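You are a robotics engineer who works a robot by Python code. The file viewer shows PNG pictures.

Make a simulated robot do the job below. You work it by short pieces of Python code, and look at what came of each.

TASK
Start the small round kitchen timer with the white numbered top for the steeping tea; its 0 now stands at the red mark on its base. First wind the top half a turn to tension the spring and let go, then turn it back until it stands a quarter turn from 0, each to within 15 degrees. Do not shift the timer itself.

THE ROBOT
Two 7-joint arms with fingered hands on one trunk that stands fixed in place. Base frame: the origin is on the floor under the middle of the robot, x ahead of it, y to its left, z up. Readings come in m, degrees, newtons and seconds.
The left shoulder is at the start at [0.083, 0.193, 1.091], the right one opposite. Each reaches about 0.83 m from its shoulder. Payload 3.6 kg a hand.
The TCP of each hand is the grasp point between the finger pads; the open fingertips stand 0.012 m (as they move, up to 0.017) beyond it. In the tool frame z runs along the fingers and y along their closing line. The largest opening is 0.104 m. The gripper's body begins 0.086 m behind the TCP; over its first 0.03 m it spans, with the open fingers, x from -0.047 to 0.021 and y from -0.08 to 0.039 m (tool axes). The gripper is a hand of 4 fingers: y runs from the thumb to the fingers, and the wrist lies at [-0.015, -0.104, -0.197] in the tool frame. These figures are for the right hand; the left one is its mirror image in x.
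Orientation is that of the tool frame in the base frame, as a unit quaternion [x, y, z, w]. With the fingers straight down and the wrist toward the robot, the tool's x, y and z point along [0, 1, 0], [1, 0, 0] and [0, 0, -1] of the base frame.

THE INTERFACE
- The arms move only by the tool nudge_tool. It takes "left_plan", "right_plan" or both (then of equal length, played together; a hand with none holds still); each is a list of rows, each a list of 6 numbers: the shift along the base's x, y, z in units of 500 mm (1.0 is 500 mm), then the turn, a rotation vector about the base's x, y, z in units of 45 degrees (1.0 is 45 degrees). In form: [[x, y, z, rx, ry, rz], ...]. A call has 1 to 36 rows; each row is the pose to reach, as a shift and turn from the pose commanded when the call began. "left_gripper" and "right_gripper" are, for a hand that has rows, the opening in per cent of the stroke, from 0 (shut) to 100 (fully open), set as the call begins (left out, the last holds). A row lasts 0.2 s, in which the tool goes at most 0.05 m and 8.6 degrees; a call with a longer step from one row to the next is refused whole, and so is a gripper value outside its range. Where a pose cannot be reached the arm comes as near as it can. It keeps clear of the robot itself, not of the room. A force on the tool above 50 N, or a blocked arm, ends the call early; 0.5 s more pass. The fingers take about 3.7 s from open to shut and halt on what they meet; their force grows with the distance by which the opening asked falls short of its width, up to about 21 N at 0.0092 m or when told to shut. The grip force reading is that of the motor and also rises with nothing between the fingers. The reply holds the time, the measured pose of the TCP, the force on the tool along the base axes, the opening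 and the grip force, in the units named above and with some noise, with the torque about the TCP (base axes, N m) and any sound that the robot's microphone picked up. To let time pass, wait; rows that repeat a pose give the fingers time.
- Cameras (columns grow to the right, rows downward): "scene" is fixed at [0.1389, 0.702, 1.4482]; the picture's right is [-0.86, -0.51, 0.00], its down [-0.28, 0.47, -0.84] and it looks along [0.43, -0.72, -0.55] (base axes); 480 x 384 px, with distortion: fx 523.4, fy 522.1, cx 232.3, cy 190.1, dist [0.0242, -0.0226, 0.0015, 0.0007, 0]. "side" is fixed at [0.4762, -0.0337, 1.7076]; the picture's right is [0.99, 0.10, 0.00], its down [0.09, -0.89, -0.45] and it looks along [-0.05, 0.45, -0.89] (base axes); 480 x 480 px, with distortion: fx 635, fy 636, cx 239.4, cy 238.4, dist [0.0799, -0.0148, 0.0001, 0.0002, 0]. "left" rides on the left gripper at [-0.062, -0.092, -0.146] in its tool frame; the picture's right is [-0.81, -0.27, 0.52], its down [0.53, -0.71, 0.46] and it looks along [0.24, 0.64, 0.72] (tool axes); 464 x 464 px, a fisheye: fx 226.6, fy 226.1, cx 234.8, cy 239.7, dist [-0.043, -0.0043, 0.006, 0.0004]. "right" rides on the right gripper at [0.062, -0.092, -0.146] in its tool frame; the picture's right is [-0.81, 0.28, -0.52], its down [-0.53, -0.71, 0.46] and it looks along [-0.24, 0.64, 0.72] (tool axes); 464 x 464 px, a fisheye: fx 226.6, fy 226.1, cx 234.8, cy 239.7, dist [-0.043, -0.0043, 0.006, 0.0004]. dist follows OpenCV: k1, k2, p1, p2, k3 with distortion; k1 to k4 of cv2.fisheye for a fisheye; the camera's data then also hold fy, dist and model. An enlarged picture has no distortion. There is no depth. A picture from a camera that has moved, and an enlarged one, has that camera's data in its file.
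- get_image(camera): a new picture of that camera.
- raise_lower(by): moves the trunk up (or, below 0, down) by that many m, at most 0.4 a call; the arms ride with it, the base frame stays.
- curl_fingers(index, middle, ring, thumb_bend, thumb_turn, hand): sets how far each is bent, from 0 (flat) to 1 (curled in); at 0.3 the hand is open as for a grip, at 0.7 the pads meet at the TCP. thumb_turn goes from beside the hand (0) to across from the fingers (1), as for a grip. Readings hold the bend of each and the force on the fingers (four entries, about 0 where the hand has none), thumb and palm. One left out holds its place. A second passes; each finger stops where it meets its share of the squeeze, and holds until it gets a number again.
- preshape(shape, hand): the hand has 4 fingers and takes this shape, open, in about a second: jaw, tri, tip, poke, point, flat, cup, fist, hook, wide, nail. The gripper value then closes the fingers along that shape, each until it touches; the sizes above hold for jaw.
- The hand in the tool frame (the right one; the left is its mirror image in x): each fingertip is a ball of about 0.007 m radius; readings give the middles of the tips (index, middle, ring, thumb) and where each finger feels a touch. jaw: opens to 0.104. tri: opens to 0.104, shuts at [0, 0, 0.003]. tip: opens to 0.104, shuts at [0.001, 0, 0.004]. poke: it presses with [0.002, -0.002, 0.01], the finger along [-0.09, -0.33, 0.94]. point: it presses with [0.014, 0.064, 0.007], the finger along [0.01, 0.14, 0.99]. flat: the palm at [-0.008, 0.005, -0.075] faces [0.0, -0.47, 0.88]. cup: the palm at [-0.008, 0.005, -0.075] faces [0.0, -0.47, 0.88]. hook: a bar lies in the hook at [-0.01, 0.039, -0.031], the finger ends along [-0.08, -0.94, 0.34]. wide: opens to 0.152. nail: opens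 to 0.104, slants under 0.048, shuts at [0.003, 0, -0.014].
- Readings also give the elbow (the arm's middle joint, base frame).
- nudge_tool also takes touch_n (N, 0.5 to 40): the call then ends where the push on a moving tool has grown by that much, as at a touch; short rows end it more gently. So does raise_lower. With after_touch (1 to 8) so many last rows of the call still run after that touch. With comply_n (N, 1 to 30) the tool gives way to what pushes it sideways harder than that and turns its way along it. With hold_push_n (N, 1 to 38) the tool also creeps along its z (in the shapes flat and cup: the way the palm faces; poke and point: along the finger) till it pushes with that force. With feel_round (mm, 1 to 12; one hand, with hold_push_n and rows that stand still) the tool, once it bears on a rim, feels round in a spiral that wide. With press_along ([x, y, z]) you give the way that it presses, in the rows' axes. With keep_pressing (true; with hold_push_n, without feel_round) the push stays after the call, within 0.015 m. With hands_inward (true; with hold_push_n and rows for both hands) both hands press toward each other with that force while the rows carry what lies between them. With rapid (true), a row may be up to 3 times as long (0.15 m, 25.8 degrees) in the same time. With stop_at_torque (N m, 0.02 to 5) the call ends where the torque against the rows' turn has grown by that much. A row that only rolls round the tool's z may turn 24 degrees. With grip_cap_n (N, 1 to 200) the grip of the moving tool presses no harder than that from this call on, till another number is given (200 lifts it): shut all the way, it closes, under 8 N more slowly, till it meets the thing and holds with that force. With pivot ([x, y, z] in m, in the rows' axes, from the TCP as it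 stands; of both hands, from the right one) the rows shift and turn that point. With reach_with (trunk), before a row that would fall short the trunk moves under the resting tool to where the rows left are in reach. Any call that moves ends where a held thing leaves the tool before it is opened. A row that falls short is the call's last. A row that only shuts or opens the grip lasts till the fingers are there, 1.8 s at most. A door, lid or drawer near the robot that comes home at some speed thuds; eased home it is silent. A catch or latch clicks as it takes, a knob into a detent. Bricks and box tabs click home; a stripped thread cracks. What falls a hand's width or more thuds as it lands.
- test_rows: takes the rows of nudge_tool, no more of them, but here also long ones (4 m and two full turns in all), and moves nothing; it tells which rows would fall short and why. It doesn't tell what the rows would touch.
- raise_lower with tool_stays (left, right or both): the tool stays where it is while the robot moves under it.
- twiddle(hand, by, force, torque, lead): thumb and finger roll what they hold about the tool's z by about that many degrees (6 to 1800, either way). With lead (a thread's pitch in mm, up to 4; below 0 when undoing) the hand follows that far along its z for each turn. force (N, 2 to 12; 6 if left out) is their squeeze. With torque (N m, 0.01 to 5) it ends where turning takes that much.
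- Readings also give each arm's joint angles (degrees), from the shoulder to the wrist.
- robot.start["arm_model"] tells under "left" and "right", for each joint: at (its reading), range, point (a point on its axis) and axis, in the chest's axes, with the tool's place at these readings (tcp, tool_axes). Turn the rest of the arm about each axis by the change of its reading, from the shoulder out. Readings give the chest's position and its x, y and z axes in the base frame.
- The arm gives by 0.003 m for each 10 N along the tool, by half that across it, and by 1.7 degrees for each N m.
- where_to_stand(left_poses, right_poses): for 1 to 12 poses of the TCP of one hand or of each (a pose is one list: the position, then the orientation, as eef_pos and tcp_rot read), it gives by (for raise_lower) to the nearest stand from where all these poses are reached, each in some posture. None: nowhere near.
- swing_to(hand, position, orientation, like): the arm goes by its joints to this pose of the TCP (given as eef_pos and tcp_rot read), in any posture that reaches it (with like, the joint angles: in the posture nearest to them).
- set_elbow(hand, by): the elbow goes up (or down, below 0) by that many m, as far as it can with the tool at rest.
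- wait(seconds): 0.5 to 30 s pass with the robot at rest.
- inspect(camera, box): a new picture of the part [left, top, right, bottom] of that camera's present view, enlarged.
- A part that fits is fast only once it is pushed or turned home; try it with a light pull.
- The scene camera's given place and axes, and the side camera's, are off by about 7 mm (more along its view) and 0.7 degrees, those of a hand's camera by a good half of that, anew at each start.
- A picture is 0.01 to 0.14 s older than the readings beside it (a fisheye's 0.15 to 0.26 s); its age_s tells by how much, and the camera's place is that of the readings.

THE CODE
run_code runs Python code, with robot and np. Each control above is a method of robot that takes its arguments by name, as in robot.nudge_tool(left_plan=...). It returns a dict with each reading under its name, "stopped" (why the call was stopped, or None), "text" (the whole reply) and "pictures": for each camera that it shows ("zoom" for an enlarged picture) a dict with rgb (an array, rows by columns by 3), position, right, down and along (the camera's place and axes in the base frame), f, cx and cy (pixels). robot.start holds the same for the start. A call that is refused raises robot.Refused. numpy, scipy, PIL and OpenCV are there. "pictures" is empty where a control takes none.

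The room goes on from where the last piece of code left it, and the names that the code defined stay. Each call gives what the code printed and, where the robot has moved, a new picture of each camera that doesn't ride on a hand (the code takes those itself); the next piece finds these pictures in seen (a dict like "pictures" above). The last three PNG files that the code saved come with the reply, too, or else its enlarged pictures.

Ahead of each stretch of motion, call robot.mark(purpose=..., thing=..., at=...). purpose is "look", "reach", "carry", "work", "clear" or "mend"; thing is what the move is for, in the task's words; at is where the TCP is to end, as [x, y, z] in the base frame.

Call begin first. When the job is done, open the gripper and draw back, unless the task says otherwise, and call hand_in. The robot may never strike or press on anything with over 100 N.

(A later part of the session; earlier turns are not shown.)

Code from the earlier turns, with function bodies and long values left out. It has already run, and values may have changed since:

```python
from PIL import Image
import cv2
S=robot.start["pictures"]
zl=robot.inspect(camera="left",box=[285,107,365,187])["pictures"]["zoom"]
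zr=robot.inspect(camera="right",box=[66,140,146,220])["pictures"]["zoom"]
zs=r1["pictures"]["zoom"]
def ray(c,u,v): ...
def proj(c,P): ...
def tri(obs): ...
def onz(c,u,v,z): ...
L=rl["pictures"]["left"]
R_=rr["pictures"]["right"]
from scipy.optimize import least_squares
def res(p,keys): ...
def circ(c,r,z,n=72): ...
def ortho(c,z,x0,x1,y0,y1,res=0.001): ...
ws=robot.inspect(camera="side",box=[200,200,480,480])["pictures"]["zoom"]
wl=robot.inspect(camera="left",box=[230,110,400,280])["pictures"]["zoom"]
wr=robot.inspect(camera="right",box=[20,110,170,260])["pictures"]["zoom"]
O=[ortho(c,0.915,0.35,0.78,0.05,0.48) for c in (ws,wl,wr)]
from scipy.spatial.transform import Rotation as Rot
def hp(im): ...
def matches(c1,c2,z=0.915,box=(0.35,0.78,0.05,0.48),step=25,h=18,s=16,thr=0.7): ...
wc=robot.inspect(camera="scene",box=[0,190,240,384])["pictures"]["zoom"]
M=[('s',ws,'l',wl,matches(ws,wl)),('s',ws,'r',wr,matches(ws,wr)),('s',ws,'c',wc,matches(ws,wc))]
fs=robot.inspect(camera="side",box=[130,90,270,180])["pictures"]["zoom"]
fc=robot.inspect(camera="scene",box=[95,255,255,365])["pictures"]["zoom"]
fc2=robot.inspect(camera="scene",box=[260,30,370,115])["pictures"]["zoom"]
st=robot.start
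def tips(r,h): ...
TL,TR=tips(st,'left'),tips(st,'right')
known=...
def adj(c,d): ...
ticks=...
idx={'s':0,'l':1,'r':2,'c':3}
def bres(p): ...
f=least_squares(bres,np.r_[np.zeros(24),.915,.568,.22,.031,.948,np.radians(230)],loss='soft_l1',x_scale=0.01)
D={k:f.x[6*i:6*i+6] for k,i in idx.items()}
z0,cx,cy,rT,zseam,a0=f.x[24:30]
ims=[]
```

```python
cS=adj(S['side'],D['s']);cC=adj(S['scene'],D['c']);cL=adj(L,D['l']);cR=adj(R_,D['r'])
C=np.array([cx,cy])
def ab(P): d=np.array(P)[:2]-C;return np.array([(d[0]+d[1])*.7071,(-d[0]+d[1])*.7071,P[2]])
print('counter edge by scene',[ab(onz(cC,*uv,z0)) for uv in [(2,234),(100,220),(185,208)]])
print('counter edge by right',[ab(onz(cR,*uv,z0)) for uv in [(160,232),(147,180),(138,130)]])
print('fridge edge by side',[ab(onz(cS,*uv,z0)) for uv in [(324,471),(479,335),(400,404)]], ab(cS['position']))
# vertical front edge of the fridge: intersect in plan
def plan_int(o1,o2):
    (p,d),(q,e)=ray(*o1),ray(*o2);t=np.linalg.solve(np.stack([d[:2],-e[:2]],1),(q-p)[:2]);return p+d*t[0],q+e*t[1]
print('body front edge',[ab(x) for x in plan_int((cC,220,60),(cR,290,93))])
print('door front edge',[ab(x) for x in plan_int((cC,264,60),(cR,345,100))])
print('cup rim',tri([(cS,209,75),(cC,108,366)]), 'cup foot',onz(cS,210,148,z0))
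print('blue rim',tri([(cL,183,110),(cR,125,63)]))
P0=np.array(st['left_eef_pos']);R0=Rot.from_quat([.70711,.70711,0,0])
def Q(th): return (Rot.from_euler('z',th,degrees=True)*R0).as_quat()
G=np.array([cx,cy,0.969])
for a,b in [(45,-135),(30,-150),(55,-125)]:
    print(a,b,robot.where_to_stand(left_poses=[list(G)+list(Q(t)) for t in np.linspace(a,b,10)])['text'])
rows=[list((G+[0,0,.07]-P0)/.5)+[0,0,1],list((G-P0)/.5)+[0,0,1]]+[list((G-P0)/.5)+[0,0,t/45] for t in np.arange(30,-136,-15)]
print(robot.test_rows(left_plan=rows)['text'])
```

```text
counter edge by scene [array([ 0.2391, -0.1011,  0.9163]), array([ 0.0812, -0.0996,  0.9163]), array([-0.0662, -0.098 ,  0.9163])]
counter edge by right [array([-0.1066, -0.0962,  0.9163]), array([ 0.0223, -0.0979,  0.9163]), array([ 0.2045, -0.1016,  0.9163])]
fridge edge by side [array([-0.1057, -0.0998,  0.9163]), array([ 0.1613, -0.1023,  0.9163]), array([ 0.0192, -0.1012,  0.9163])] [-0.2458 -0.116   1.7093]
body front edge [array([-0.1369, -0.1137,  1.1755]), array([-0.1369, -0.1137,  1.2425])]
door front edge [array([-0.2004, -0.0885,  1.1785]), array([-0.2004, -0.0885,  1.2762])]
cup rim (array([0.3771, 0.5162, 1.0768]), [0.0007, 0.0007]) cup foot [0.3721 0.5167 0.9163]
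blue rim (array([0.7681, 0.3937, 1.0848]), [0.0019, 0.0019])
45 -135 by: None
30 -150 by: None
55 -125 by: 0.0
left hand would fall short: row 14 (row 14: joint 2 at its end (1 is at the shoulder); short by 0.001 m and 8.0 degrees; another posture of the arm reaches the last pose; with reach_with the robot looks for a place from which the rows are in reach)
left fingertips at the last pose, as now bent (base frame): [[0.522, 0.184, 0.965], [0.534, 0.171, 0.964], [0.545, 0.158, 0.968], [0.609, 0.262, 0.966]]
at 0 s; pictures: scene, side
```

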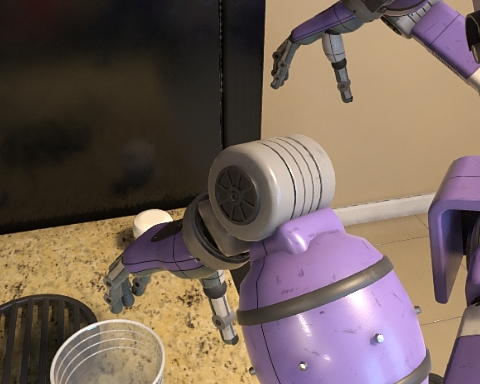

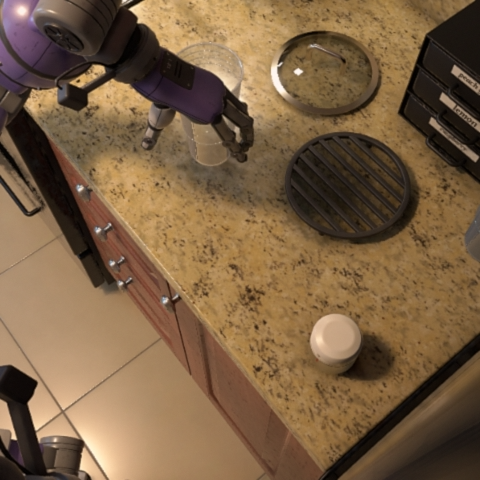

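```python
am=st['arm_model']['left']
def fk(q,r=st,am=am):
    cp=np.array(r['chest position']);CA=np.array(r['chest axes']).T
    Rr=np.eye(3);t=np.zeros(3);pts=[];axs=[]
    for i in range(7):
        p=np.array(am['point'][i]);a=np.array(am['axis'][i]);a=a/np.linalg.norm(a)
        pts.append(cp+CA@(Rr@p+t));axs.append(CA@Rr@a)
        Ri=Rot.from_rotvec(a*np.radians(q[i]-am['at'][i])).as_matrix()
        t=Rr@(p-Ri@p)+t;Rr=Rr@Ri
    return cp+CA@(Rr@np.array(am['tcp'])+t),CA@Rr@np.array(am['tool_axes']).T,np.array(pts),np.array(axs)
print(fk(am['at']))
rng=np.array(am['range'])
def ik(P,th,q0,w=1e-4,r=st):
    Rt=Rot.from_quat(Q(th)).as_matrix()
    def e(q):
        p,Rm,_,_=fk(q,r);return np.r_[(p-P)*10,Rot.from_matrix(Rm@Rt.T).as_rotvec()*2,(q-q0)*w]
    s=least_squares(e,np.clip(q0,rng[:,0]+.01,rng[:,1]-.01),bounds=(rng[:,0],rng[:,1]));return s.x,np.linalg.norm(s.fun[:6])
q=np.array(am['at'])
for s in np.linspace(0,1,10): q,e=ik(P0+(G-P0)*s,55*s,q)
for th in range(55,-140,-10):
    q,e=ik(G,th,q);_,_,pts,_=fk(q);print(th,q.round(0),round(e,3),'elbow',pts[3].round(3),'wrist',pts[5].round(3),ab(pts[5]).round(3))
for a in (50,55,60):
    rows=[list((G+[0,0,.07]-P0)/.5)+[0,0,a/45],list((G-P0)/.5)+[0,0,a/45]]+[list((G-P0)/.5)+[0,0,t/45] for t in np.arange(a-10,a-191,-10)]
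    print(a,robot.test_rows(left_plan=rows)['text'])
```

```text
(array([0.3722, 0.4179, 1.0562]), array([[-0.0003,  1.    , -0.    ],
       [ 1.    ,  0.0003, -0.    ],
       [ 0.    ,  0.    , -1.    ]]), array([[0.083 , 0.1249, 1.0922],
       [0.083 , 0.1929, 1.0922],
       [0.077 , 0.2839, 1.0708],
       [0.0831, 0.5022, 1.0416],
       [0.1482, 0.4985, 1.1129],
       [0.2678, 0.4329, 1.2534],
       [0.3009, 0.4329, 1.2095]]), array([[ 0.0004, -1.    ,  0.    ],
       [ 0.9638,  0.0003, -0.2664],
       [ 0.0633, -0.9717,  0.2277],
       [ 0.7309, -0.1102, -0.6735],
       [-0.6106,  0.3352, -0.7175],
       [-0.2734, -0.9395, -0.2063],
       [-0.6018, -0.0002,  0.7986]]))
55 [-20. 145.  54. 102.  82. -87. 115.] 0.0 elbow [0.309 0.353 1.239] wrist [0.495 0.144 1.166] [-0.105 -0.003  1.166]
45 [-19. 141.  54. 106.  79. -82. 107.] 0.0 elbow [0.298 0.369 1.236] wrist [0.483 0.158 1.166] [-0.104  0.015  1.166]
35 [-19. 138.  54. 109.  76. -77.  99.] 0.0 elbow [0.287 0.385 1.232] wrist [0.473 0.174 1.166] [-0.1    0.033  1.166]
25 [-18. 134.  54. 111.  74. -72.  89.] 0.0 elbow [0.276 0.401 1.225] wrist [0.466 0.191 1.166] [-0.093  0.05   1.166]
15 [-18. 131.  54. 111.  74. -66.  79.] 0.0 elbow [0.266 0.414 1.218] wrist [0.462 0.209 1.166] [-0.083  0.065  1.166]
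5 [-18. 127.  54. 111.  76. -61.  67.] 0.0 elbow [0.256 0.426 1.209] wrist [0.462 0.227 1.166] [-0.07   0.079  1.166]
-5 [-19. 125.  55. 110.  80. -56.  53.] 0.0 elbow [0.249 0.435 1.201] wrist [0.464 0.245 1.166] [-0.056  0.09   1.166]
-15 [-20. 123.  57. 108.  86. -52.  38.] 0.0 elbow [0.245 0.442 1.192] wrist [0.47  0.263 1.166] [-0.039  0.098  1.166]
-25 [-23. 121.  59. 105.  94. -50.  21.] 0.0 elbow [0.243 0.446 1.183] wrist [0.479 0.279 1.166] [-0.022  0.103  1.166]
-35 [-26. 121.  63. 101. 103. -50.   4.] 0.0 elbow [0.246 0.448 1.174] wrist [0.49  0.293 1.166] [-0.003  0.105  1.166]
-45 [-30. 121.  66.  97. 111. -52. -13.] 0.0 elbow [0.251 0.447 1.166] wrist [0.504 0.306 1.166] [0.015 0.104 1.166]
-55 [-33. 122.  70.  92. 119. -57. -28.] 0.0 elbow [0.26  0.443 1.159] wrist [0.52  0.315 1.166] [0.033 0.1   1.166]
-65 [-36. 124.  73.  86. 125. -62. -42.] 0.0 elbow [0.271 0.436 1.154] wrist [0.537 0.322 1.166] [0.05  0.093 1.166]
-75 [-39. 127.  76.  81. 130. -69. -54.] 0.0 elbow [0.284 0.427 1.15 ] wrist [0.555 0.326 1.166] [0.065 0.083 1.166]
-85 [-41. 130.  78.  74. 133. -76. -65.] 0.0 elbow [0.298 0.414 1.147] wrist [0.573 0.326 1.166] [0.079 0.07  1.166]
-95 [-43. 134.  79.  68. 135. -83. -75.] 0.0 elbow [0.313 0.4   1.145] wrist [0.591 0.324 1.166] [0.09  0.056 1.166]
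-105 [-44. 138.  80.  62. 136. -91. -85.] 0.0 elbow [0.327 0.382 1.143] wrist [0.609 0.318 1.166] [0.098 0.039 1.166]
-115 [-45. 142.  81.  55. 136. -98. -95.] 0.0 elbow [0.341 0.363 1.142] wrist [0.625 0.309 1.166] [0.103 0.022 1.166]
-125 [ -46.  146.   81.   48.  135. -105. -104.] 0.0 elbow [0.354 0.342 1.141] wrist [0.639 0.298 1.166] [0.105 0.003 1.166]
-135 [ -49.  147.   90.   49.  127. -111. -110.] 0.08 elbow [0.358 0.338 1.129] wrist [0.64  0.287 1.167] [ 0.099 -0.005  1.167]
50 left hand would fall short: row 20, 21 (row 20: joint 2 at its end (1 is at the shoulder); short by 0.001 m and 3.0 degrees; another posture of the arm reaches the last pose; with reach_with the robot looks for a place from which the rows are in reach)
left fingertips at the last pose, as now bent (base frame): [[0.519, 0.188, 0.965], [0.529, 0.174, 0.964], [0.54, 0.161, 0.968], [0.613, 0.259, 0.966]]
55 left hand would fall short: row 21 (row 21: joint 2 at its end (1 is at the shoulder); short by 0.002 m and 8.0 degrees; another posture of the arm reaches the last pose; with reach_with the robot looks for a place from which the rows are in reach)
left fingertips at the last pose, as now bent (base frame): [[0.522, 0.184, 0.965], [0.534, 0.171, 0.964], [0.545, 0.158, 0.968], [0.609, 0.262, 0.966]]
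60 left hand would fall short: row 21 (row 21: joint 2 at its end (1 is at the shoulder); short by 0.0 m and 4.0 degrees; another posture of the arm reaches the last pose; with reach_with the robot looks for a place from which the rows are in reach)
left fingertips at the last pose, as now bent (base frame): [[0.526, 0.18, 0.965], [0.538, 0.168, 0.964], [0.551, 0.157, 0.968], [0.606, 0.266, 0.966]]
at 0 s; pictures: scene, side
```

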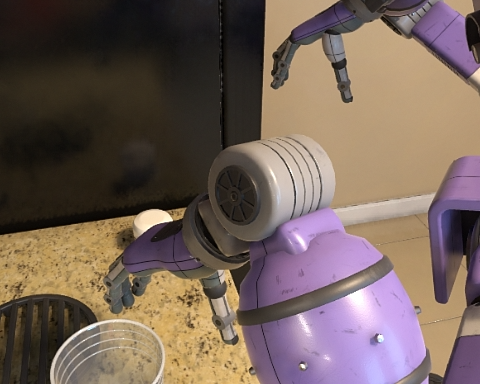

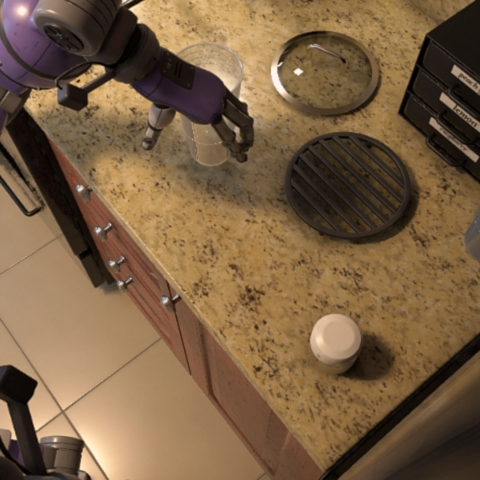

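```python
Pre=G+[0,0,.06]
for seed in ([110,45,-50,105,80,-100,100],[130,40,-80,105,80,-90,100],[150,40,-110,105,80,-85,100]):
    q,e=ik(Pre,40,np.array(seed,float));qpre=q.copy();print('PRE',q.round(0),e,fk(q)[2][3])
    for s in np.linspace(0,1,9):
        qq=np.array(am['at'])*(1-s)+qpre*s;p,Rm,pts,_=fk(qq);print('   ',round(s,2),p.round(3),Rm[:,2].round(2),pts[3].round(3))
    for th in range(40,-151,-10):
        q,e=ik(G,th,q);_,_,pts,_=fk(q)
        if th%30==10 or th<-125: print(th,q.round(0),round(e,3),'elbow',pts[3].round(3),ab(pts[5]).round(3))
h=robot.inspect(camera="side",box=[30,55,115,140])["pictures"]["zoom"]
im=cv2.resize(h['rgb'],None,fx=2,fy=2,interpolation=cv2.INTER_CUBIC)
u=proj(adj(h,D['s']),L['position'])[0]*2;cv2.circle(im,(int(u[0]),int(u[1])),5,(0,255,0),-1)
Image.fromarray(im).save('a.png')
k=robot.inspect(camera="scene",box=[150,130,290,242])["pictures"]["zoom"]
Image.fromarray(np.clip(255*(cv2.resize(k['rgb'],None,fx=2,fy=2)/255.)**.5,0,255).astype(np.uint8)).save('b.png')
k2=robot.inspect(camera="side",box=[300,380,400,480])["pictures"]["zoom"]
Image.fromarray(np.clip(255*(cv2.resize(k2['rgb'],None,fx=2,fy=2)/255.)**.5,0,255).astype(np.uint8)).save('c.png')
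```

```text
PRE [ 125.   43.  -68.  104.   57. -115.   85.] 1.2161483502735148e-05 [0.3287 0.3863 1.1128]
    0.0 [0.372 0.418 1.056] [-0. -0. -1.] [0.083 0.502 1.042]
    0.12 [0.389 0.413 1.027] [-0.04 -0.15 -0.99] [0.101 0.496 1.016]
    0.25 [0.413 0.394 1.002] [-0.08 -0.27 -0.96] [0.128 0.488 0.996]
    0.38 [0.442 0.364 0.984] [-0.12 -0.35 -0.93] [0.164 0.476 0.985]
    0.5 [0.472 0.327 0.976] [-0.16 -0.37 -0.91] [0.204 0.462 0.986]
    0.62 [0.5   0.288 0.977] [-0.17 -0.35 -0.92] [0.245 0.445 1.   ]
    0.75 [0.525 0.254 0.986] [-0.16 -0.28 -0.95] [0.282 0.426 1.027]
    0.88 [0.547 0.23  1.003] [-0.1  -0.16 -0.98] [0.311 0.406 1.065]
    1.0 [0.567 0.221 1.029] [ 0. -0. -1.] [0.329 0.386 1.113]
40 [ 119.   45.  -71.  107.   53. -110.   89.] 0.0 elbow [0.322 0.395 1.084] [-0.103  0.024  1.166]
10 [117.  55. -68. 111.  59. -90.  61.] 0.0 elbow [0.286 0.431 1.08 ] [-0.077  0.072  1.166]
-20 [114.  59. -64. 107.  75. -75.  26.] 0.0 elbow [0.264 0.448 1.076] [-0.031  0.101  1.166]
-50 [112.  57. -60.  94.  94. -75. -15.] 0.0 elbow [0.273 0.441 1.068] [0.024 0.103 1.166]
-80 [112.  49. -58.  78. 107. -89. -50.] 0.0 elbow [0.306 0.412 1.066] [0.072 0.077 1.166]
-110 [ 117.   38.  -60.   58.  110. -108.  -81.] 0.0 elbow [0.346 0.363 1.079] [0.101 0.031 1.166]
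-130 [ 126.   31.  -78.   45.  118. -115. -105.] 0.0 elbow [0.364 0.33  1.112] [ 0.105 -0.006  1.166]
-140 [ 134.   27. -101.   39.  132. -115. -120.] 0.0 elbow [0.37  0.308 1.142] [ 0.103 -0.024  1.166]
-150 [ 141.   19. -132.   34.  153. -115. -138.] 0.0 elbow [0.376 0.274 1.168] [ 0.097 -0.041  1.166]
PRE [ 140.   45.  -88.  104.   67. -105.   91.] 5.23200902016205e-06 [0.312  0.3945 1.1637]
    0.0 [0.372 0.418 1.056] [-0. -0. -1.] [0.083 0.502 1.042]
    0.12 [0.394 0.403 1.027] [-0.04 -0.17 -0.98] [0.104 0.496 1.017]
    0.25 [0.422 0.373 1.005] [-0.09 -0.3  -0.95] [0.135 0.488 1.   ]
    0.38 [0.453 0.333 0.991] [-0.13 -0.38 -0.91] [0.174 0.476 0.994]
    0.5 [0.482 0.289 0.986] [-0.17 -0.41 -0.9 ] [0.216 0.462 1.003]
    0.62 [0.506 0.247 0.988] [-0.19 -0.37 -0.91] [0.255 0.446 1.026]
    0.75 [0.527 0.217 0.994] [-0.17 -0.29 -0.94] [0.287 0.429 1.062]
    0.88 [0.547 0.207 1.006] [-0.11 -0.16 -0.98] [0.307 0.412 1.109]
    1.0 [0.567 0.221 1.029] [ 0. -0. -1.] [0.312 0.395 1.164]
40 [ 134.   47.  -91.  107.   63. -100.   96.] 0.0 elbow [0.312 0.401 1.138] [-0.103  0.024  1.166]
10 [133.  56. -89. 111.  65. -81.  66.] 0.0 elbow [0.276 0.437 1.128] [-0.077  0.072  1.166]
-20 [131.  62. -86. 107.  80. -66.  28.] 0.0 elbow [0.255 0.454 1.117] [-0.031  0.101  1.166]
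-50 [126.  60. -81.  94. 102. -66. -16.] 0.0 elbow [0.264 0.448 1.106] [0.024 0.103 1.166]
-80 [123.  52. -76.  78. 117. -81. -53.] 0.0 elbow [0.298 0.421 1.1  ] [0.072 0.077 1.166]
-110 [ 124.   40.  -76.   58.  121. -102.  -84.] 0.0 elbow [0.34  0.372 1.104] [0.101 0.031 1.166]
-130 [ 126.   31.  -78.   45.  118. -115. -105.] 0.0 elbow [0.364 0.33  1.112] [ 0.105 -0.006  1.166]
-140 [ 134.   27. -101.   39.  132. -115. -120.] 0.0 elbow [0.37  0.308 1.142] [ 0.103 -0.024  1.166]
-150 [ 141.   19. -132.   34.  153. -115. -138.] 0.0 elbow [0.376 0.274 1.168] [ 0.097 -0.041  1.166]
PRE [ 158.   43. -111.  104.   78.  -92.   95.] 2.354570833371842e-06 [0.2915 0.3872 1.2225]
    0.0 [0.372 0.418 1.056] [-0. -0. -1.] [0.083 0.502 1.042]
    0.12 [0.4   0.391 1.026] [-0.04 -0.2  -0.98] [0.108 0.496 1.016]
    0.25 [0.432 0.347 1.006] [-0.09 -0.35 -0.93] [0.145 0.486 1.   ]
    0.38 [0.464 0.292 0.997] [-0.15 -0.43 -0.89] [0.189 0.473 0.999]
    0.5 [0.49  0.235 0.995] [-0.2  -0.45 -0.87] [0.234 0.457 1.017]
    0.62 [0.509 0.189 0.995] [-0.23 -0.4  -0.89] [0.273 0.439 1.052]
    0.75 [0.525 0.165 0.996] [-0.21 -0.3  -0.93] [0.298 0.421 1.101]
    0.88 [0.545 0.174 1.004] [-0.13 -0.16 -0.98] [0.305 0.403 1.16 ]
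    1.0 [0.567 0.221 1.029] [ 0. -0. -1.] [0.292 0.387 1.222]
40 [ 152.   44. -114.  107.   72.  -88.  101.] 0.0 elbow [0.3   0.392 1.199] [-0.103  0.024  1.166]
10 [ 152.   54. -113.  111.   71.  -70.   71.] 0.0 elbow [0.266 0.431 1.181] [-0.077  0.072  1.166]
-20 [ 149.   60. -110.  107.   86.  -56.   29.] 0.0 elbow [0.247 0.451 1.162] [-0.031  0.101  1.166]
-50 [ 142.   60. -102.   94.  111.  -58.  -19.] 0.0 elbow [0.258 0.448 1.144] [0.024 0.103 1.166]
-80 [135.  52. -95.  78. 127. -75. -57.] 0.0 elbow [0.293 0.422 1.133] [0.072 0.077 1.166]
-110 [132.  41. -92.  58. 131. -97. -88.] 0.0 elbow [0.336 0.374 1.131] [0.101 0.031 1.166]
-130 [ 132.   32.  -93.   45.  129. -111. -108.] 0.0 elbow [0.361 0.332 1.132] [ 0.105 -0.006  1.166]
-140 [ 134.   27. -101.   39.  132. -115. -120.] 0.0 elbow [0.37  0.308 1.142] [ 0.103 -0.024  1.166]
-150 [ 141.   19. -132.   34.  153. -115. -138.] 0.0 elbow [0.376 0.274 1.168] [ 0.097 -0.041  1.166]
at 0 s; pictures: a.png, b.png, c.png
```

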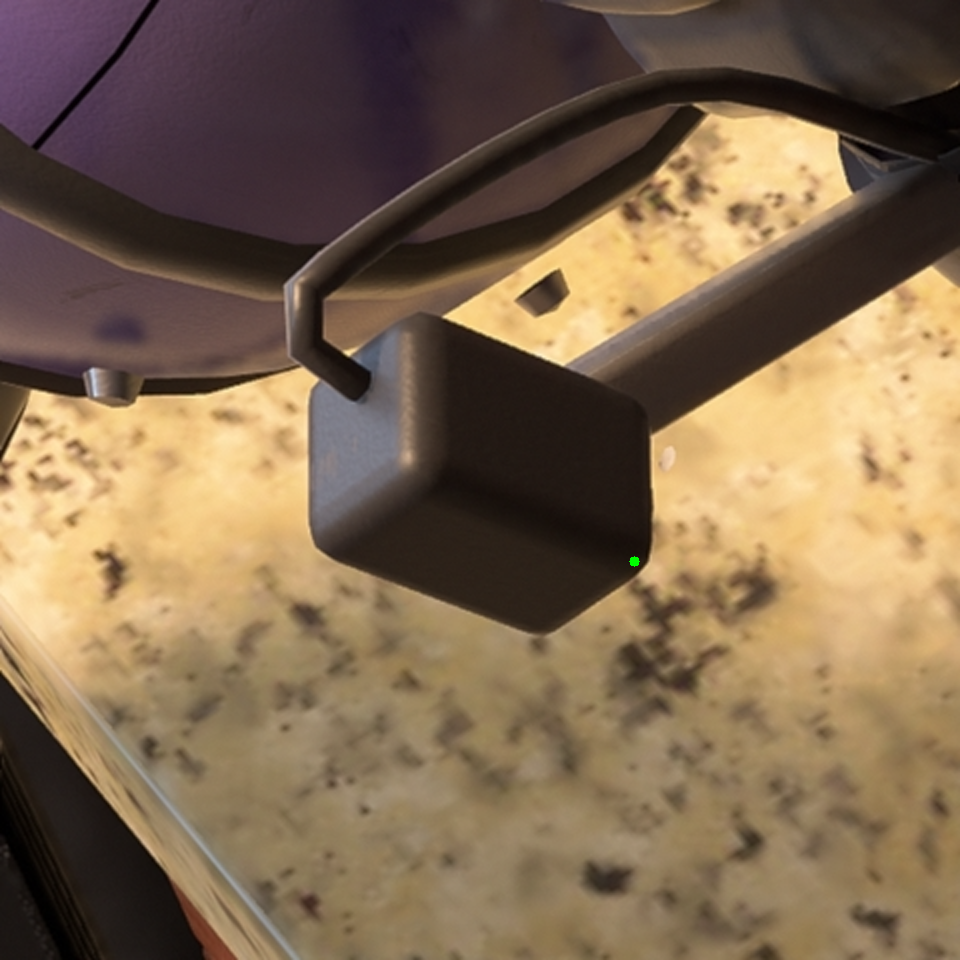

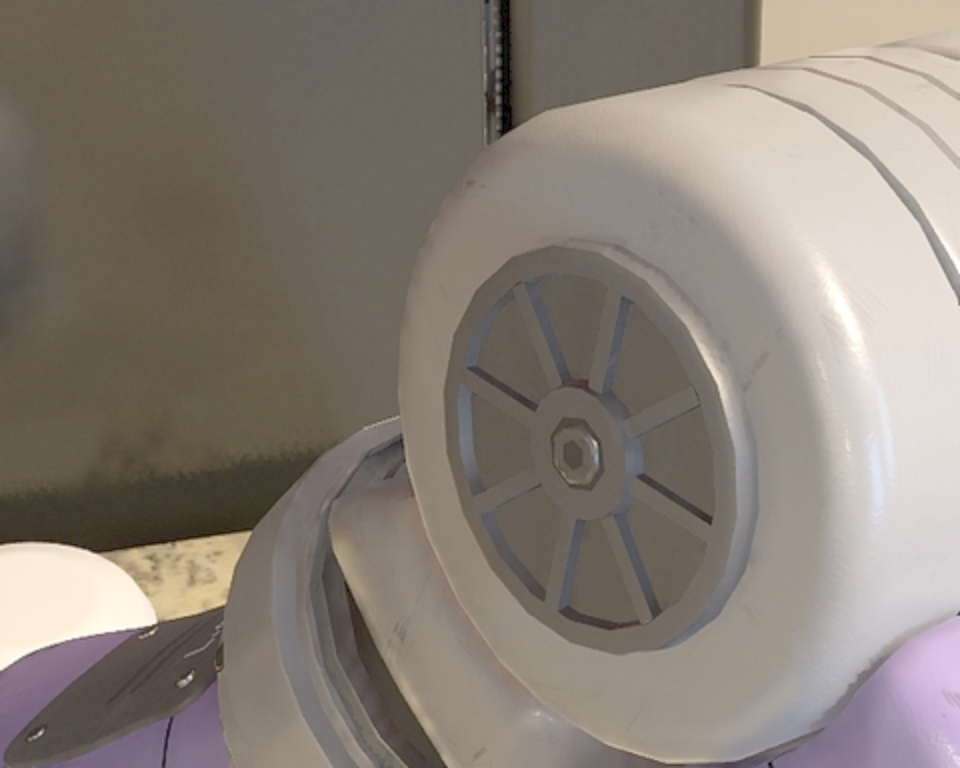

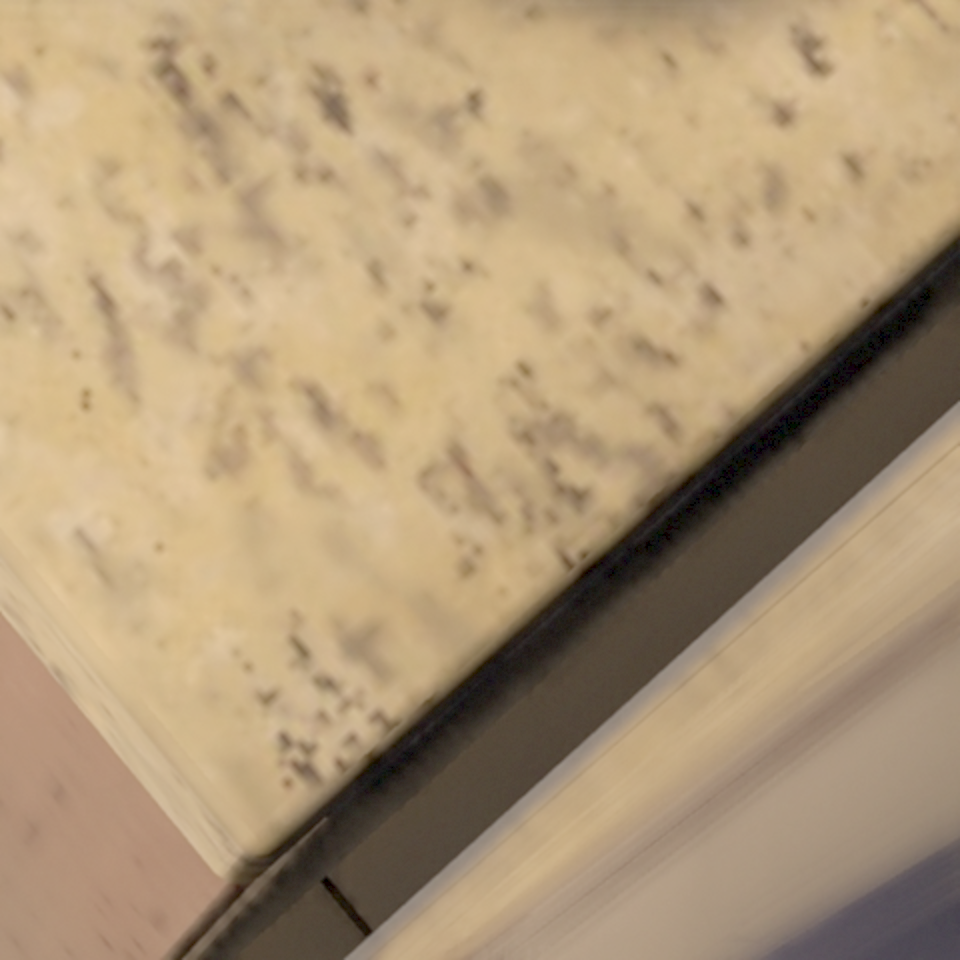

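```python
k2a=adj(k2,D['s'])
for uv in [(350/2,952/2),(958/2,402/2)]:
    for z in (0,0.5,0.916,1.2): print(z,ab(onz(k2a,*uv,z)),end=' ')
    print()
tv=onz(cS,348,185,0.93);print('trivet',tv,ab(tv))
for c,uv in [(cR,(203,88)),(cL,(214,86))]:
    m=ab(onz(c,*uv,0.93));print('mirror',m,(m[1]+ab(tv)[1])/2)
m=ab(onz(cC,138,149,0.978));print('timer mirror',m,m[1]/2)
Image.fromarray(np.clip(255*(cv2.resize(R_['rgb'],None,fx=2,fy=2)/255.)**.6,0,255).astype(np.uint8)).save('a.png')
Image.fromarray(np.clip(255*(cv2.resize(L['rgb'],None,fx=2,fy=2)/255.)**.6,0,255).astype(np.uint8)).save('b.png')
```

```text
0 [ 0.0669 -0.1162  0.    ] 0.5 [-0.0246 -0.1161  0.5   ] 0.916 [-0.1007 -0.1161  0.916 ] 1.2 [-0.1527 -0.1161  1.2   ] 
0 [ 0.2926 -0.1166  0.    ] 0.5 [ 0.1351 -0.1164  0.5   ] 0.916 [ 0.004  -0.1163  0.916 ] 1.2 [-0.0854 -0.1162  1.2   ] 
trivet [0.5792 0.464  0.93  ] [0.1802 0.1632 0.93  ]
mirror [ 0.5564 -0.4216  0.93  ] -0.12917741908060246
mirror [ 0.6458 -0.6094  0.93  ] -0.22305493509274585
timer mirror [-0.0026 -0.2227  0.978 ] -0.11134097598736312
at 0 s; pictures: a.png, b.png
```

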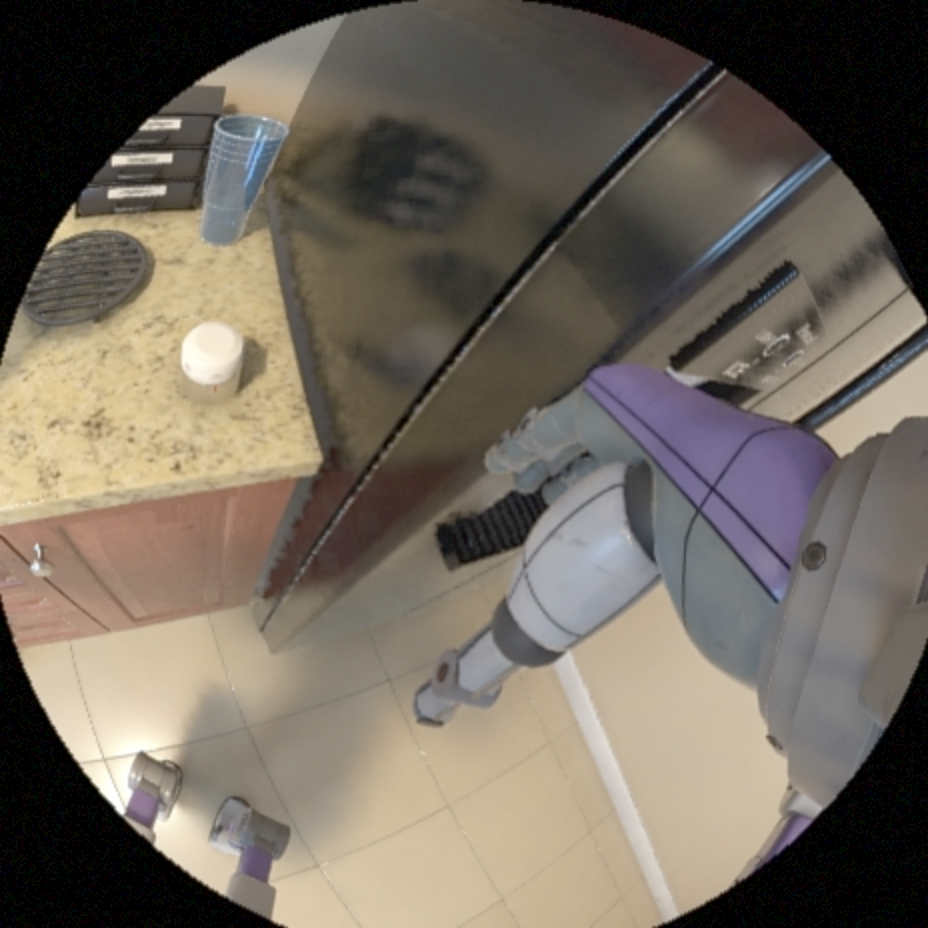

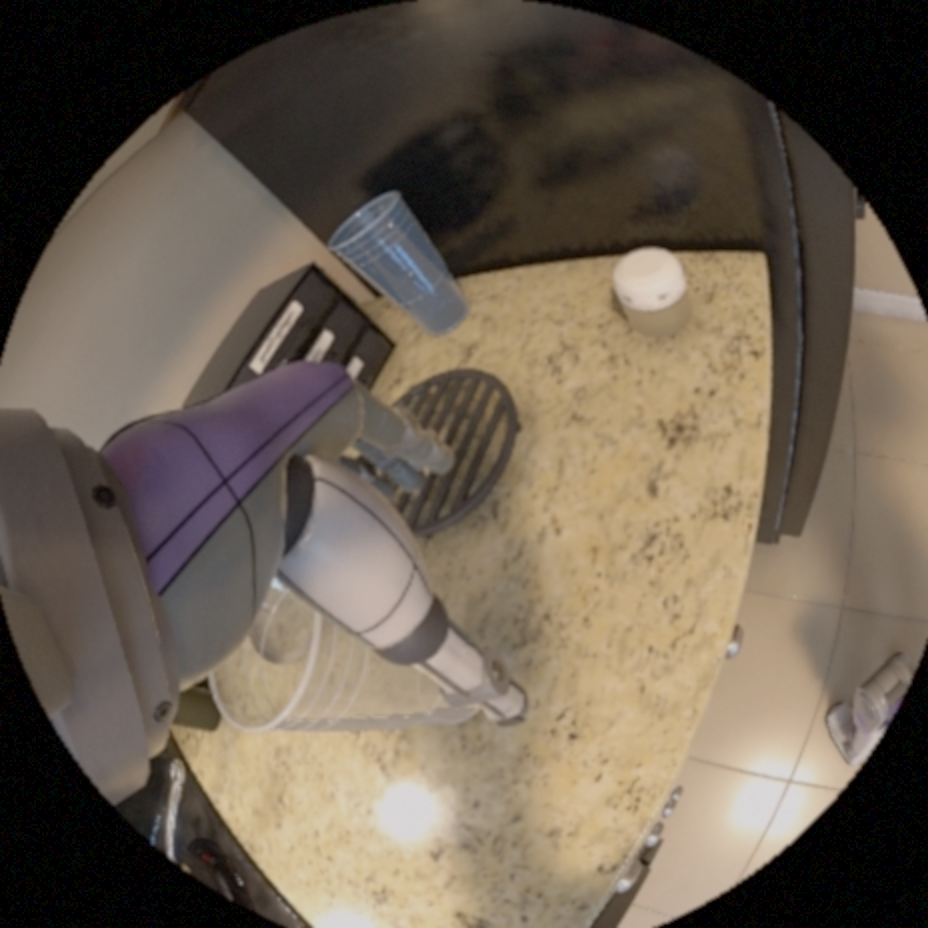

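```python
def show(r):
    print('stopped:',r['stopped'])
    print('\n'.join(l for l in r['text'].split('\n') if not l.startswith('right_')))
def yaw(r):
    return np.degrees((Rot.from_quat(r['left_tcp_rot'])*R0.inv()).as_rotvec())
TH0=52.
Pre=np.array([cx,cy,1.018])-Rot.from_quat(Q(TH0)).apply([0.001,0,0])
n=12;rows=[]
for i in range(1,n+1):
    t=i/n;s=3*t*t-2*t**3
    d=(Pre-P0)*np.array([s,s,s**2.5])
    rows.append(list(d/.5)+[0,0,TH0*s/45])
t=robot.test_rows(left_plan=rows)['text'];print(t)
if 'fall short' not in t.split('\n')[0] or 'no row' in t.lower():
    robot.mark(purpose="reach",thing="the timer's white numbered top",at=[float(Pre[0]),float(Pre[1]),0.969])
    r=robot.preshape(shape="tri",hand="left")
    r=robot.nudge_tool(left_plan=rows,left_gripper=86);show(r);print(yaw(r))
    L2=robot.get_image(camera="left")["pictures"]["left"]
    im=cv2.resize(L2['rgb'],None,fx=2,fy=2,interpolation=cv2.INTER_CUBIC)
    Image.fromarray(im).save('a.png')
```

```text
every row is in reach
left fingertips at the last pose, as now bent (base frame): [[0.609, 0.262, 1.014], [0.596, 0.273, 1.013], [0.583, 0.284, 1.017], [0.532, 0.173, 1.015]]
stopped: None
time_s: 3.8
left_eef_pos: [0.5685, 0.2194, 1.0165]
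left_tcp_rot: [0.326, 0.945, 0.001, -0.001]
left_force: [0.0, 0.4, 0.4]
left_moment: [0.03, 0.0, 0.03]
left_gripper_width: 0.0898
left_grip_force: 0.0
left_shape: tri
left_bend: [0.35, 0.36, 0.95, 0.36, 0.98]
left_finger forces: [0.0, 0.0, 0.0, 0.0, 0.0, 0.0]
left_fingertips: [[-0.0093, 0.0526, 0.0038], [0.0091, 0.051, 0.0037], [0.0246, -0.0064, -0.0548], [0.0, -0.0523, 0.0024]]
left_joint angles: [-18.5, 143.0, 60.1, 100.4, 83.2, -91.8, 107.2]
left_elbow: [0.3014, 0.3612, 1.2461]
left joints allow a turn about the tool's z of: [170.0, -20.0]
trunk travel left (down, up): [-0.322, 0.214]
chest position: [0.0662, -0.0008, 1.1023]
chest axes: [[0.8376, -0.0001, -0.5463], [0.0, 1.0, 0.0], [0.5463, 0.0, 0.8376]]
[ 0.1678  0.     51.9338]
at 4 s; pictures: scene, side, a.png
```

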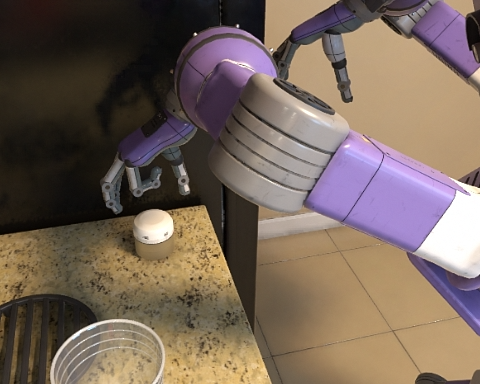

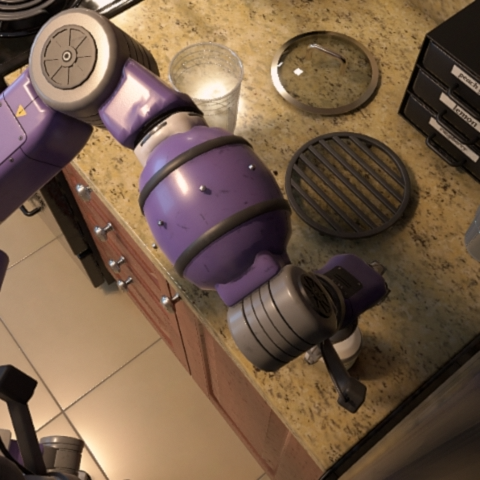

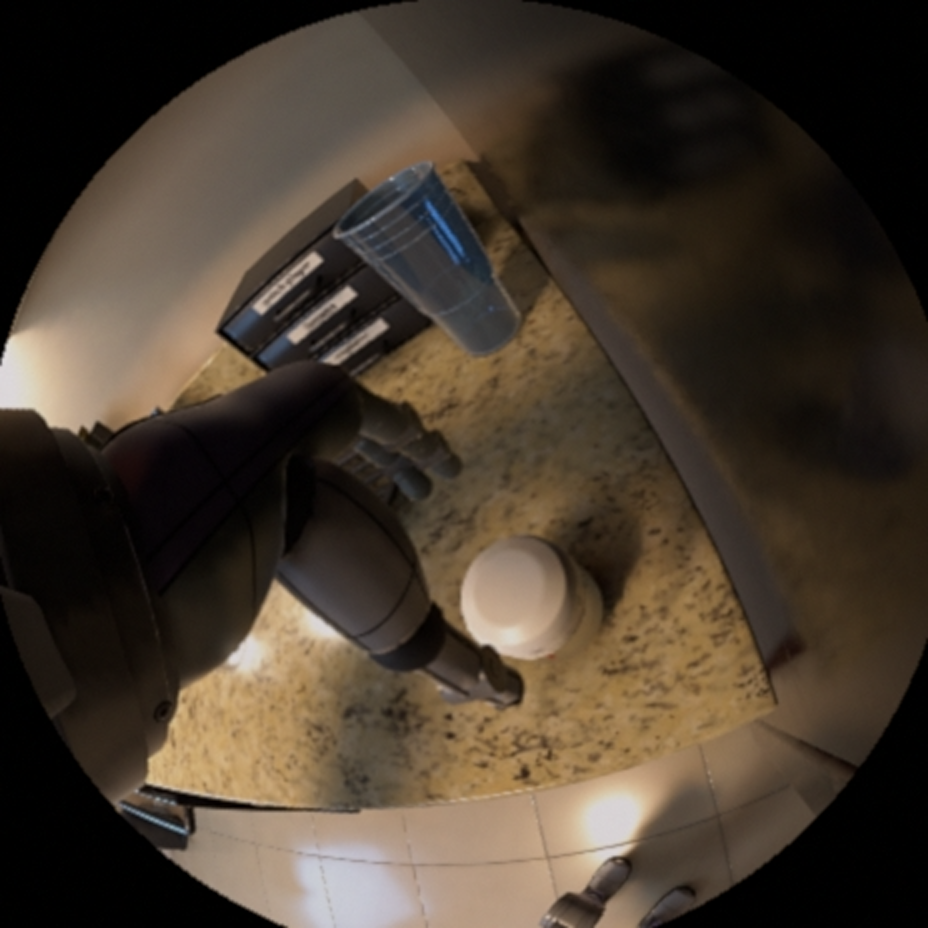

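```python
def adjL(c):
    # the left camera's offset rides with the camera
    A0=np.array([L['right'],L['down'],L['along']]).T;A1=np.array([c['right'],c['down'],c['along']]).T;T=A1@A0.T
    return adj(c,np.r_[T@D['l'][:3],T@D['l'][3:]])
def overlay(c,ca,r,s=2):
    im=cv2.resize(c['rgb'],None,fx=s,fy=s,interpolation=cv2.INTER_CUBIC);im=np.clip(255*(im/255.)**.75,0,255).astype(np.uint8)
    for rr_,z,col in [(rT,zseam,(0,255,0)),(rT,z0,(0,0,255)),(rT*.65,zseam+.029,(255,0,255))]:
        for u,v in proj(ca,circ((cx,cy),rr_,z,37))*s: cv2.circle(im,(int(round(u)),int(round(v))),1,col,-1)
    for P in tips(r,'left'):
        u,v=proj(ca,P)[0]*s;rad=.007*c['f']*s/((P-ca['position'])@ca['along']);cv2.circle(im,(int(u),int(v)),int(rad),(255,255,0),1)
    return im
rpre=r
zl2=robot.inspect(camera="left",box=[180,215,325,360])["pictures"]["zoom"]
zc2=robot.inspect(camera="scene",box=[90,170,210,266])["pictures"]["zoom"]
zr2=robot.inspect(camera="right",box=[66,140,146,220])["pictures"]["zoom"]
Image.fromarray(overlay(zl2,adjL(zl2),r)).save('a.png')
Image.fromarray(overlay(zc2,adj(zc2,D['c']),r)).save('b.png')
Image.fromarray(overlay(zr2,adj(zr2,D['r']),r)).save('c.png')
dz=(0.969-1.018)/.5
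rows=[[0,0,dz,0,0,0]]+[[0,0,dz,0,0,-a/45] for a in list(range(8,169,8))+[172,174,176,178,180,182,184,186]]
t=robot.test_rows(left_plan=rows);print(len(rows),t['text'],t.keys())
```

```text
30 left hand would fall short: row 28, 29, 30 (row 28: joint 2 at its end (1 is at the shoulder); short by 0.001 m and 4.0 degrees; another posture of the arm reaches the last pose; with reach_with the robot looks for a place from which the rows are in reach)
left fingertips at the last pose, as now bent (base frame): [[0.526, 0.189, 0.964], [0.539, 0.177, 0.964], [0.591, 0.208, 1.023], [0.605, 0.258, 0.965]] dict_keys(['stopped', 'text', 'left hand would fall short', 'left fingertips at the last pose, as now bent (base frame)', 'pictures'])
at 4 s; pictures: scene, side, a.png, b.png, c.png
```

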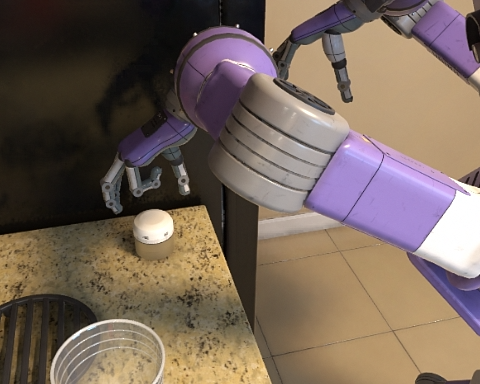

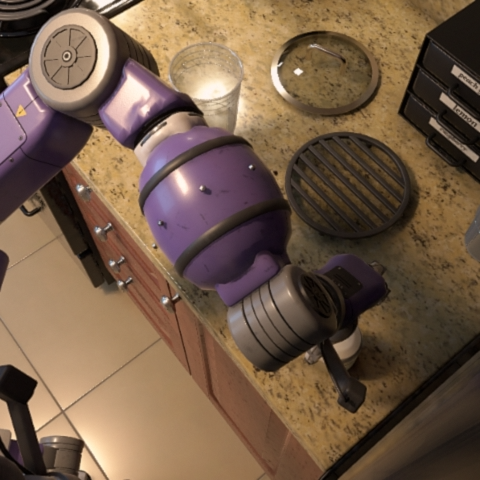

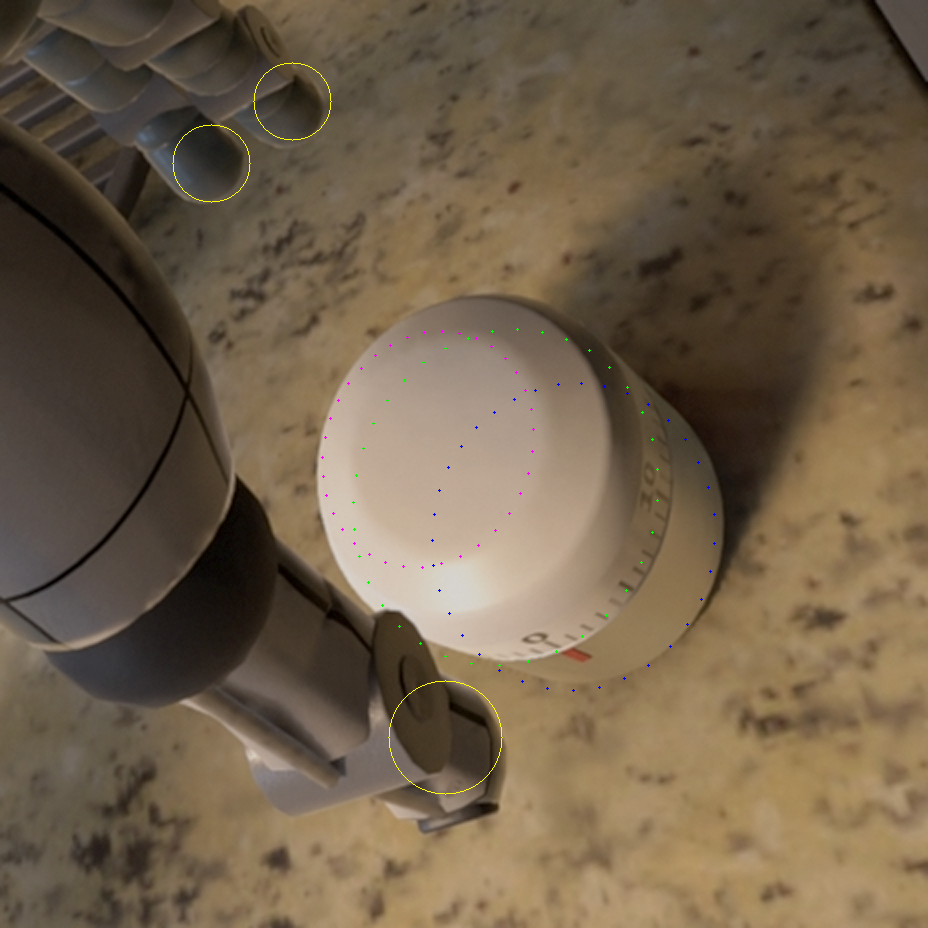

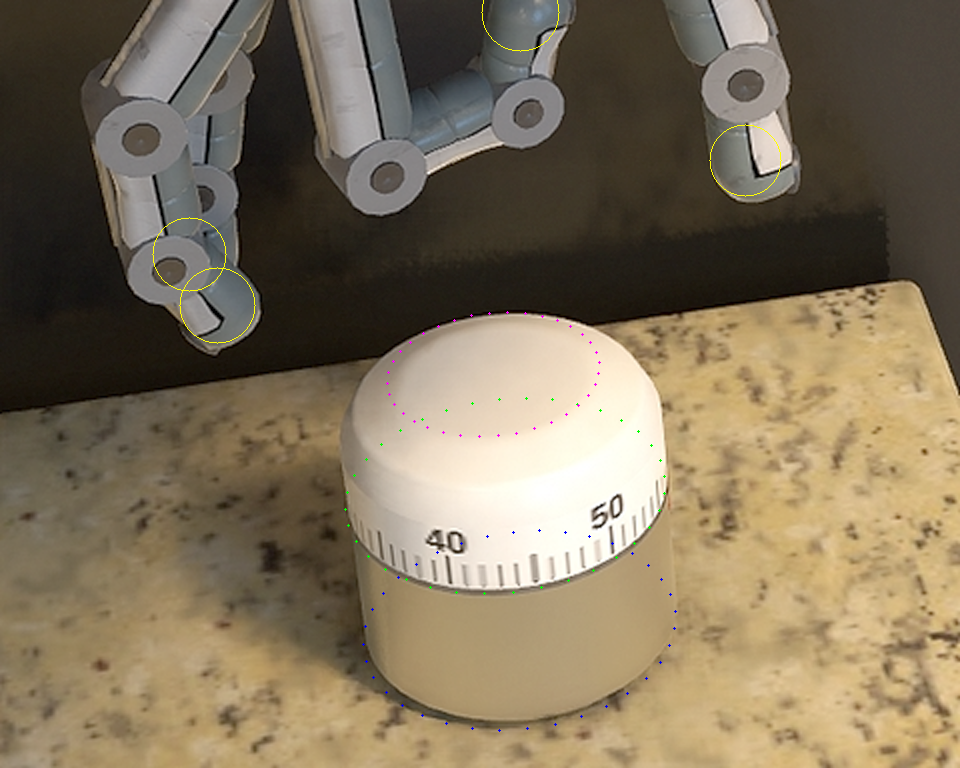

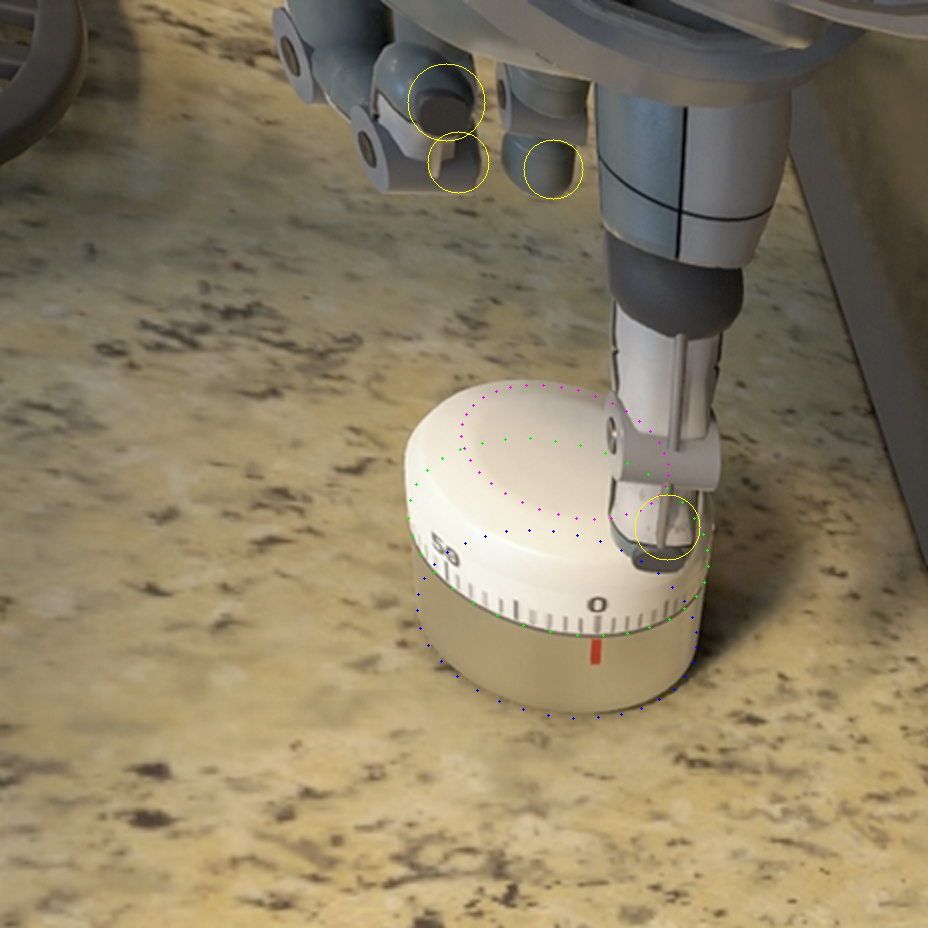

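```python
Gp=np.array([Pre[0],Pre[1],0.966]);TH=56.
n=5;rows=[]
for i in range(1,n+1):
    t=i/n;s=3*t*t-2*t**3
    rows.append(list((Gp-Pre)*s/.5)+[0,0,(TH-TH0)*s/45])
robot.mark(purpose="reach",thing="the timer's white numbered top",at=[float(x) for x in Gp])
r=robot.nudge_tool(left_plan=rows,left_gripper=74);show(r)
if r['stopped'] is None and max(r['left_finger forces'])<1:
    r=robot.nudge_tool(left_plan=[[0]*6],left_gripper=0,grip_cap_n=16);show(r)
print(yaw(r));print(tips(r,'left'))
def look(r):
    global zl3,zc3,zr3
    zl3=robot.inspect(camera="left",box=[150,190,320,360])["pictures"]["zoom"]
    zc3=robot.inspect(camera="scene",box=[100,185,205,269])["pictures"]["zoom"]
    zr3=robot.inspect(camera="right",box=[66,140,146,220])["pictures"]["zoom"]
    Image.fromarray(overlay(zl3,adjL(zl3),r)).save('a.png')
    Image.fromarray(overlay(zc3,adj(zc3,D['c']),r)).save('b.png')
    Image.fromarray(overlay(zr3,adj(zr3,D['r']),r)).save('c.png')
look(r)
```

```text
stopped: None
time_s: 5.3
left_eef_pos: [0.5681, 0.2194, 0.9651]
left_tcp_rot: [0.293, 0.956, 0.001, 0.001]
left_force: [-0.2, -0.2, 0.4]
left_moment: [0.03, -0.01, -0.01]
left_gripper_width: 0.0796
left_grip_force: 0.0
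left_shape: tri
left_bend: [0.4, 0.4, 0.95, 0.39, 0.99]
left_finger forces: [0.1, 0.0, 0.0, 0.0, 0.1, 0.0]
left_fingertips: [[-0.0095, 0.0465, 0.0042], [0.009, 0.0466, 0.0046], [0.0246, -0.0064, -0.0548], [0.0002, -0.0462, 0.0029]]
left_joint angles: [-26.2, 142.5, 61.8, 102.0, 78.1, -92.8, 114.8]
left_elbow: [0.3191, 0.3631, 1.2108]
left joints allow a turn about the tool's z of: [180.0, -20.0]
trunk travel left (down, up): [-0.322, 0.214]
chest position: [0.0667, 0.0004, 1.1023]
chest axes: [[0.8373, 0.0001, -0.5468], [0.0, 1.0, 0.0001], [0.5468, -0.0001, 0.8373]]
stopped: None
time_s: 7.4
left_eef_pos: [0.5679, 0.2197, 0.9646]
left_tcp_rot: [0.293, 0.956, 0.001, 0.001]
left_force: [-0.1, 0.5, 0.0]
left_mean force: [0.23, 0.05, 0.0]
left_moment: [-0.01, 0.03, 0.01]
left_gripper_width: 0.0534
left_grip_force: 15.7
left_shape: tri
left_bend: [0.5, 0.5, 0.99, 0.49, 1.0]
left_finger forces: [8.4, 7.9, 0.0, 0.1, 15.9, 0.1]
left_fingertips: [[-0.0089, 0.0328, 0.0042], [0.0094, 0.0331, 0.004], [0.0247, -0.0072, -0.0612], [-0.0003, -0.0371, 0.0025]]
left_touch: [[-0.0082, 0.0299, 0.0046], [0.0079, 0.0289, 0.0045], -, [-0.0001, -0.0308, 0.0034]]
left_joint angles: [-26.2, 142.5, 61.7, 102.0, 78.1, -92.8, 114.8]
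left_elbow: [0.3191, 0.3631, 1.2108]
left joints allow a turn about the tool's z of: [180.0, -20.0]
trunk travel left (down, up): [-0.322, 0.214]
chest position: [0.0668, 0.0006, 1.1022]
chest axes: [[0.8372, 0.0, -0.5468], [0.0, 1.0, -0.0001], [0.5468, 0.0, 0.8372]]
[ 0.     -0.1687 55.9209]
[[0.5937 0.2419 0.9605]
 [0.5787 0.2524 0.9607]
 [0.5433 0.2275 1.0257]
 [0.5474 0.1888 0.962 ]]
at 7 s; pictures: scene, side, a.png, b.png, c.png
```

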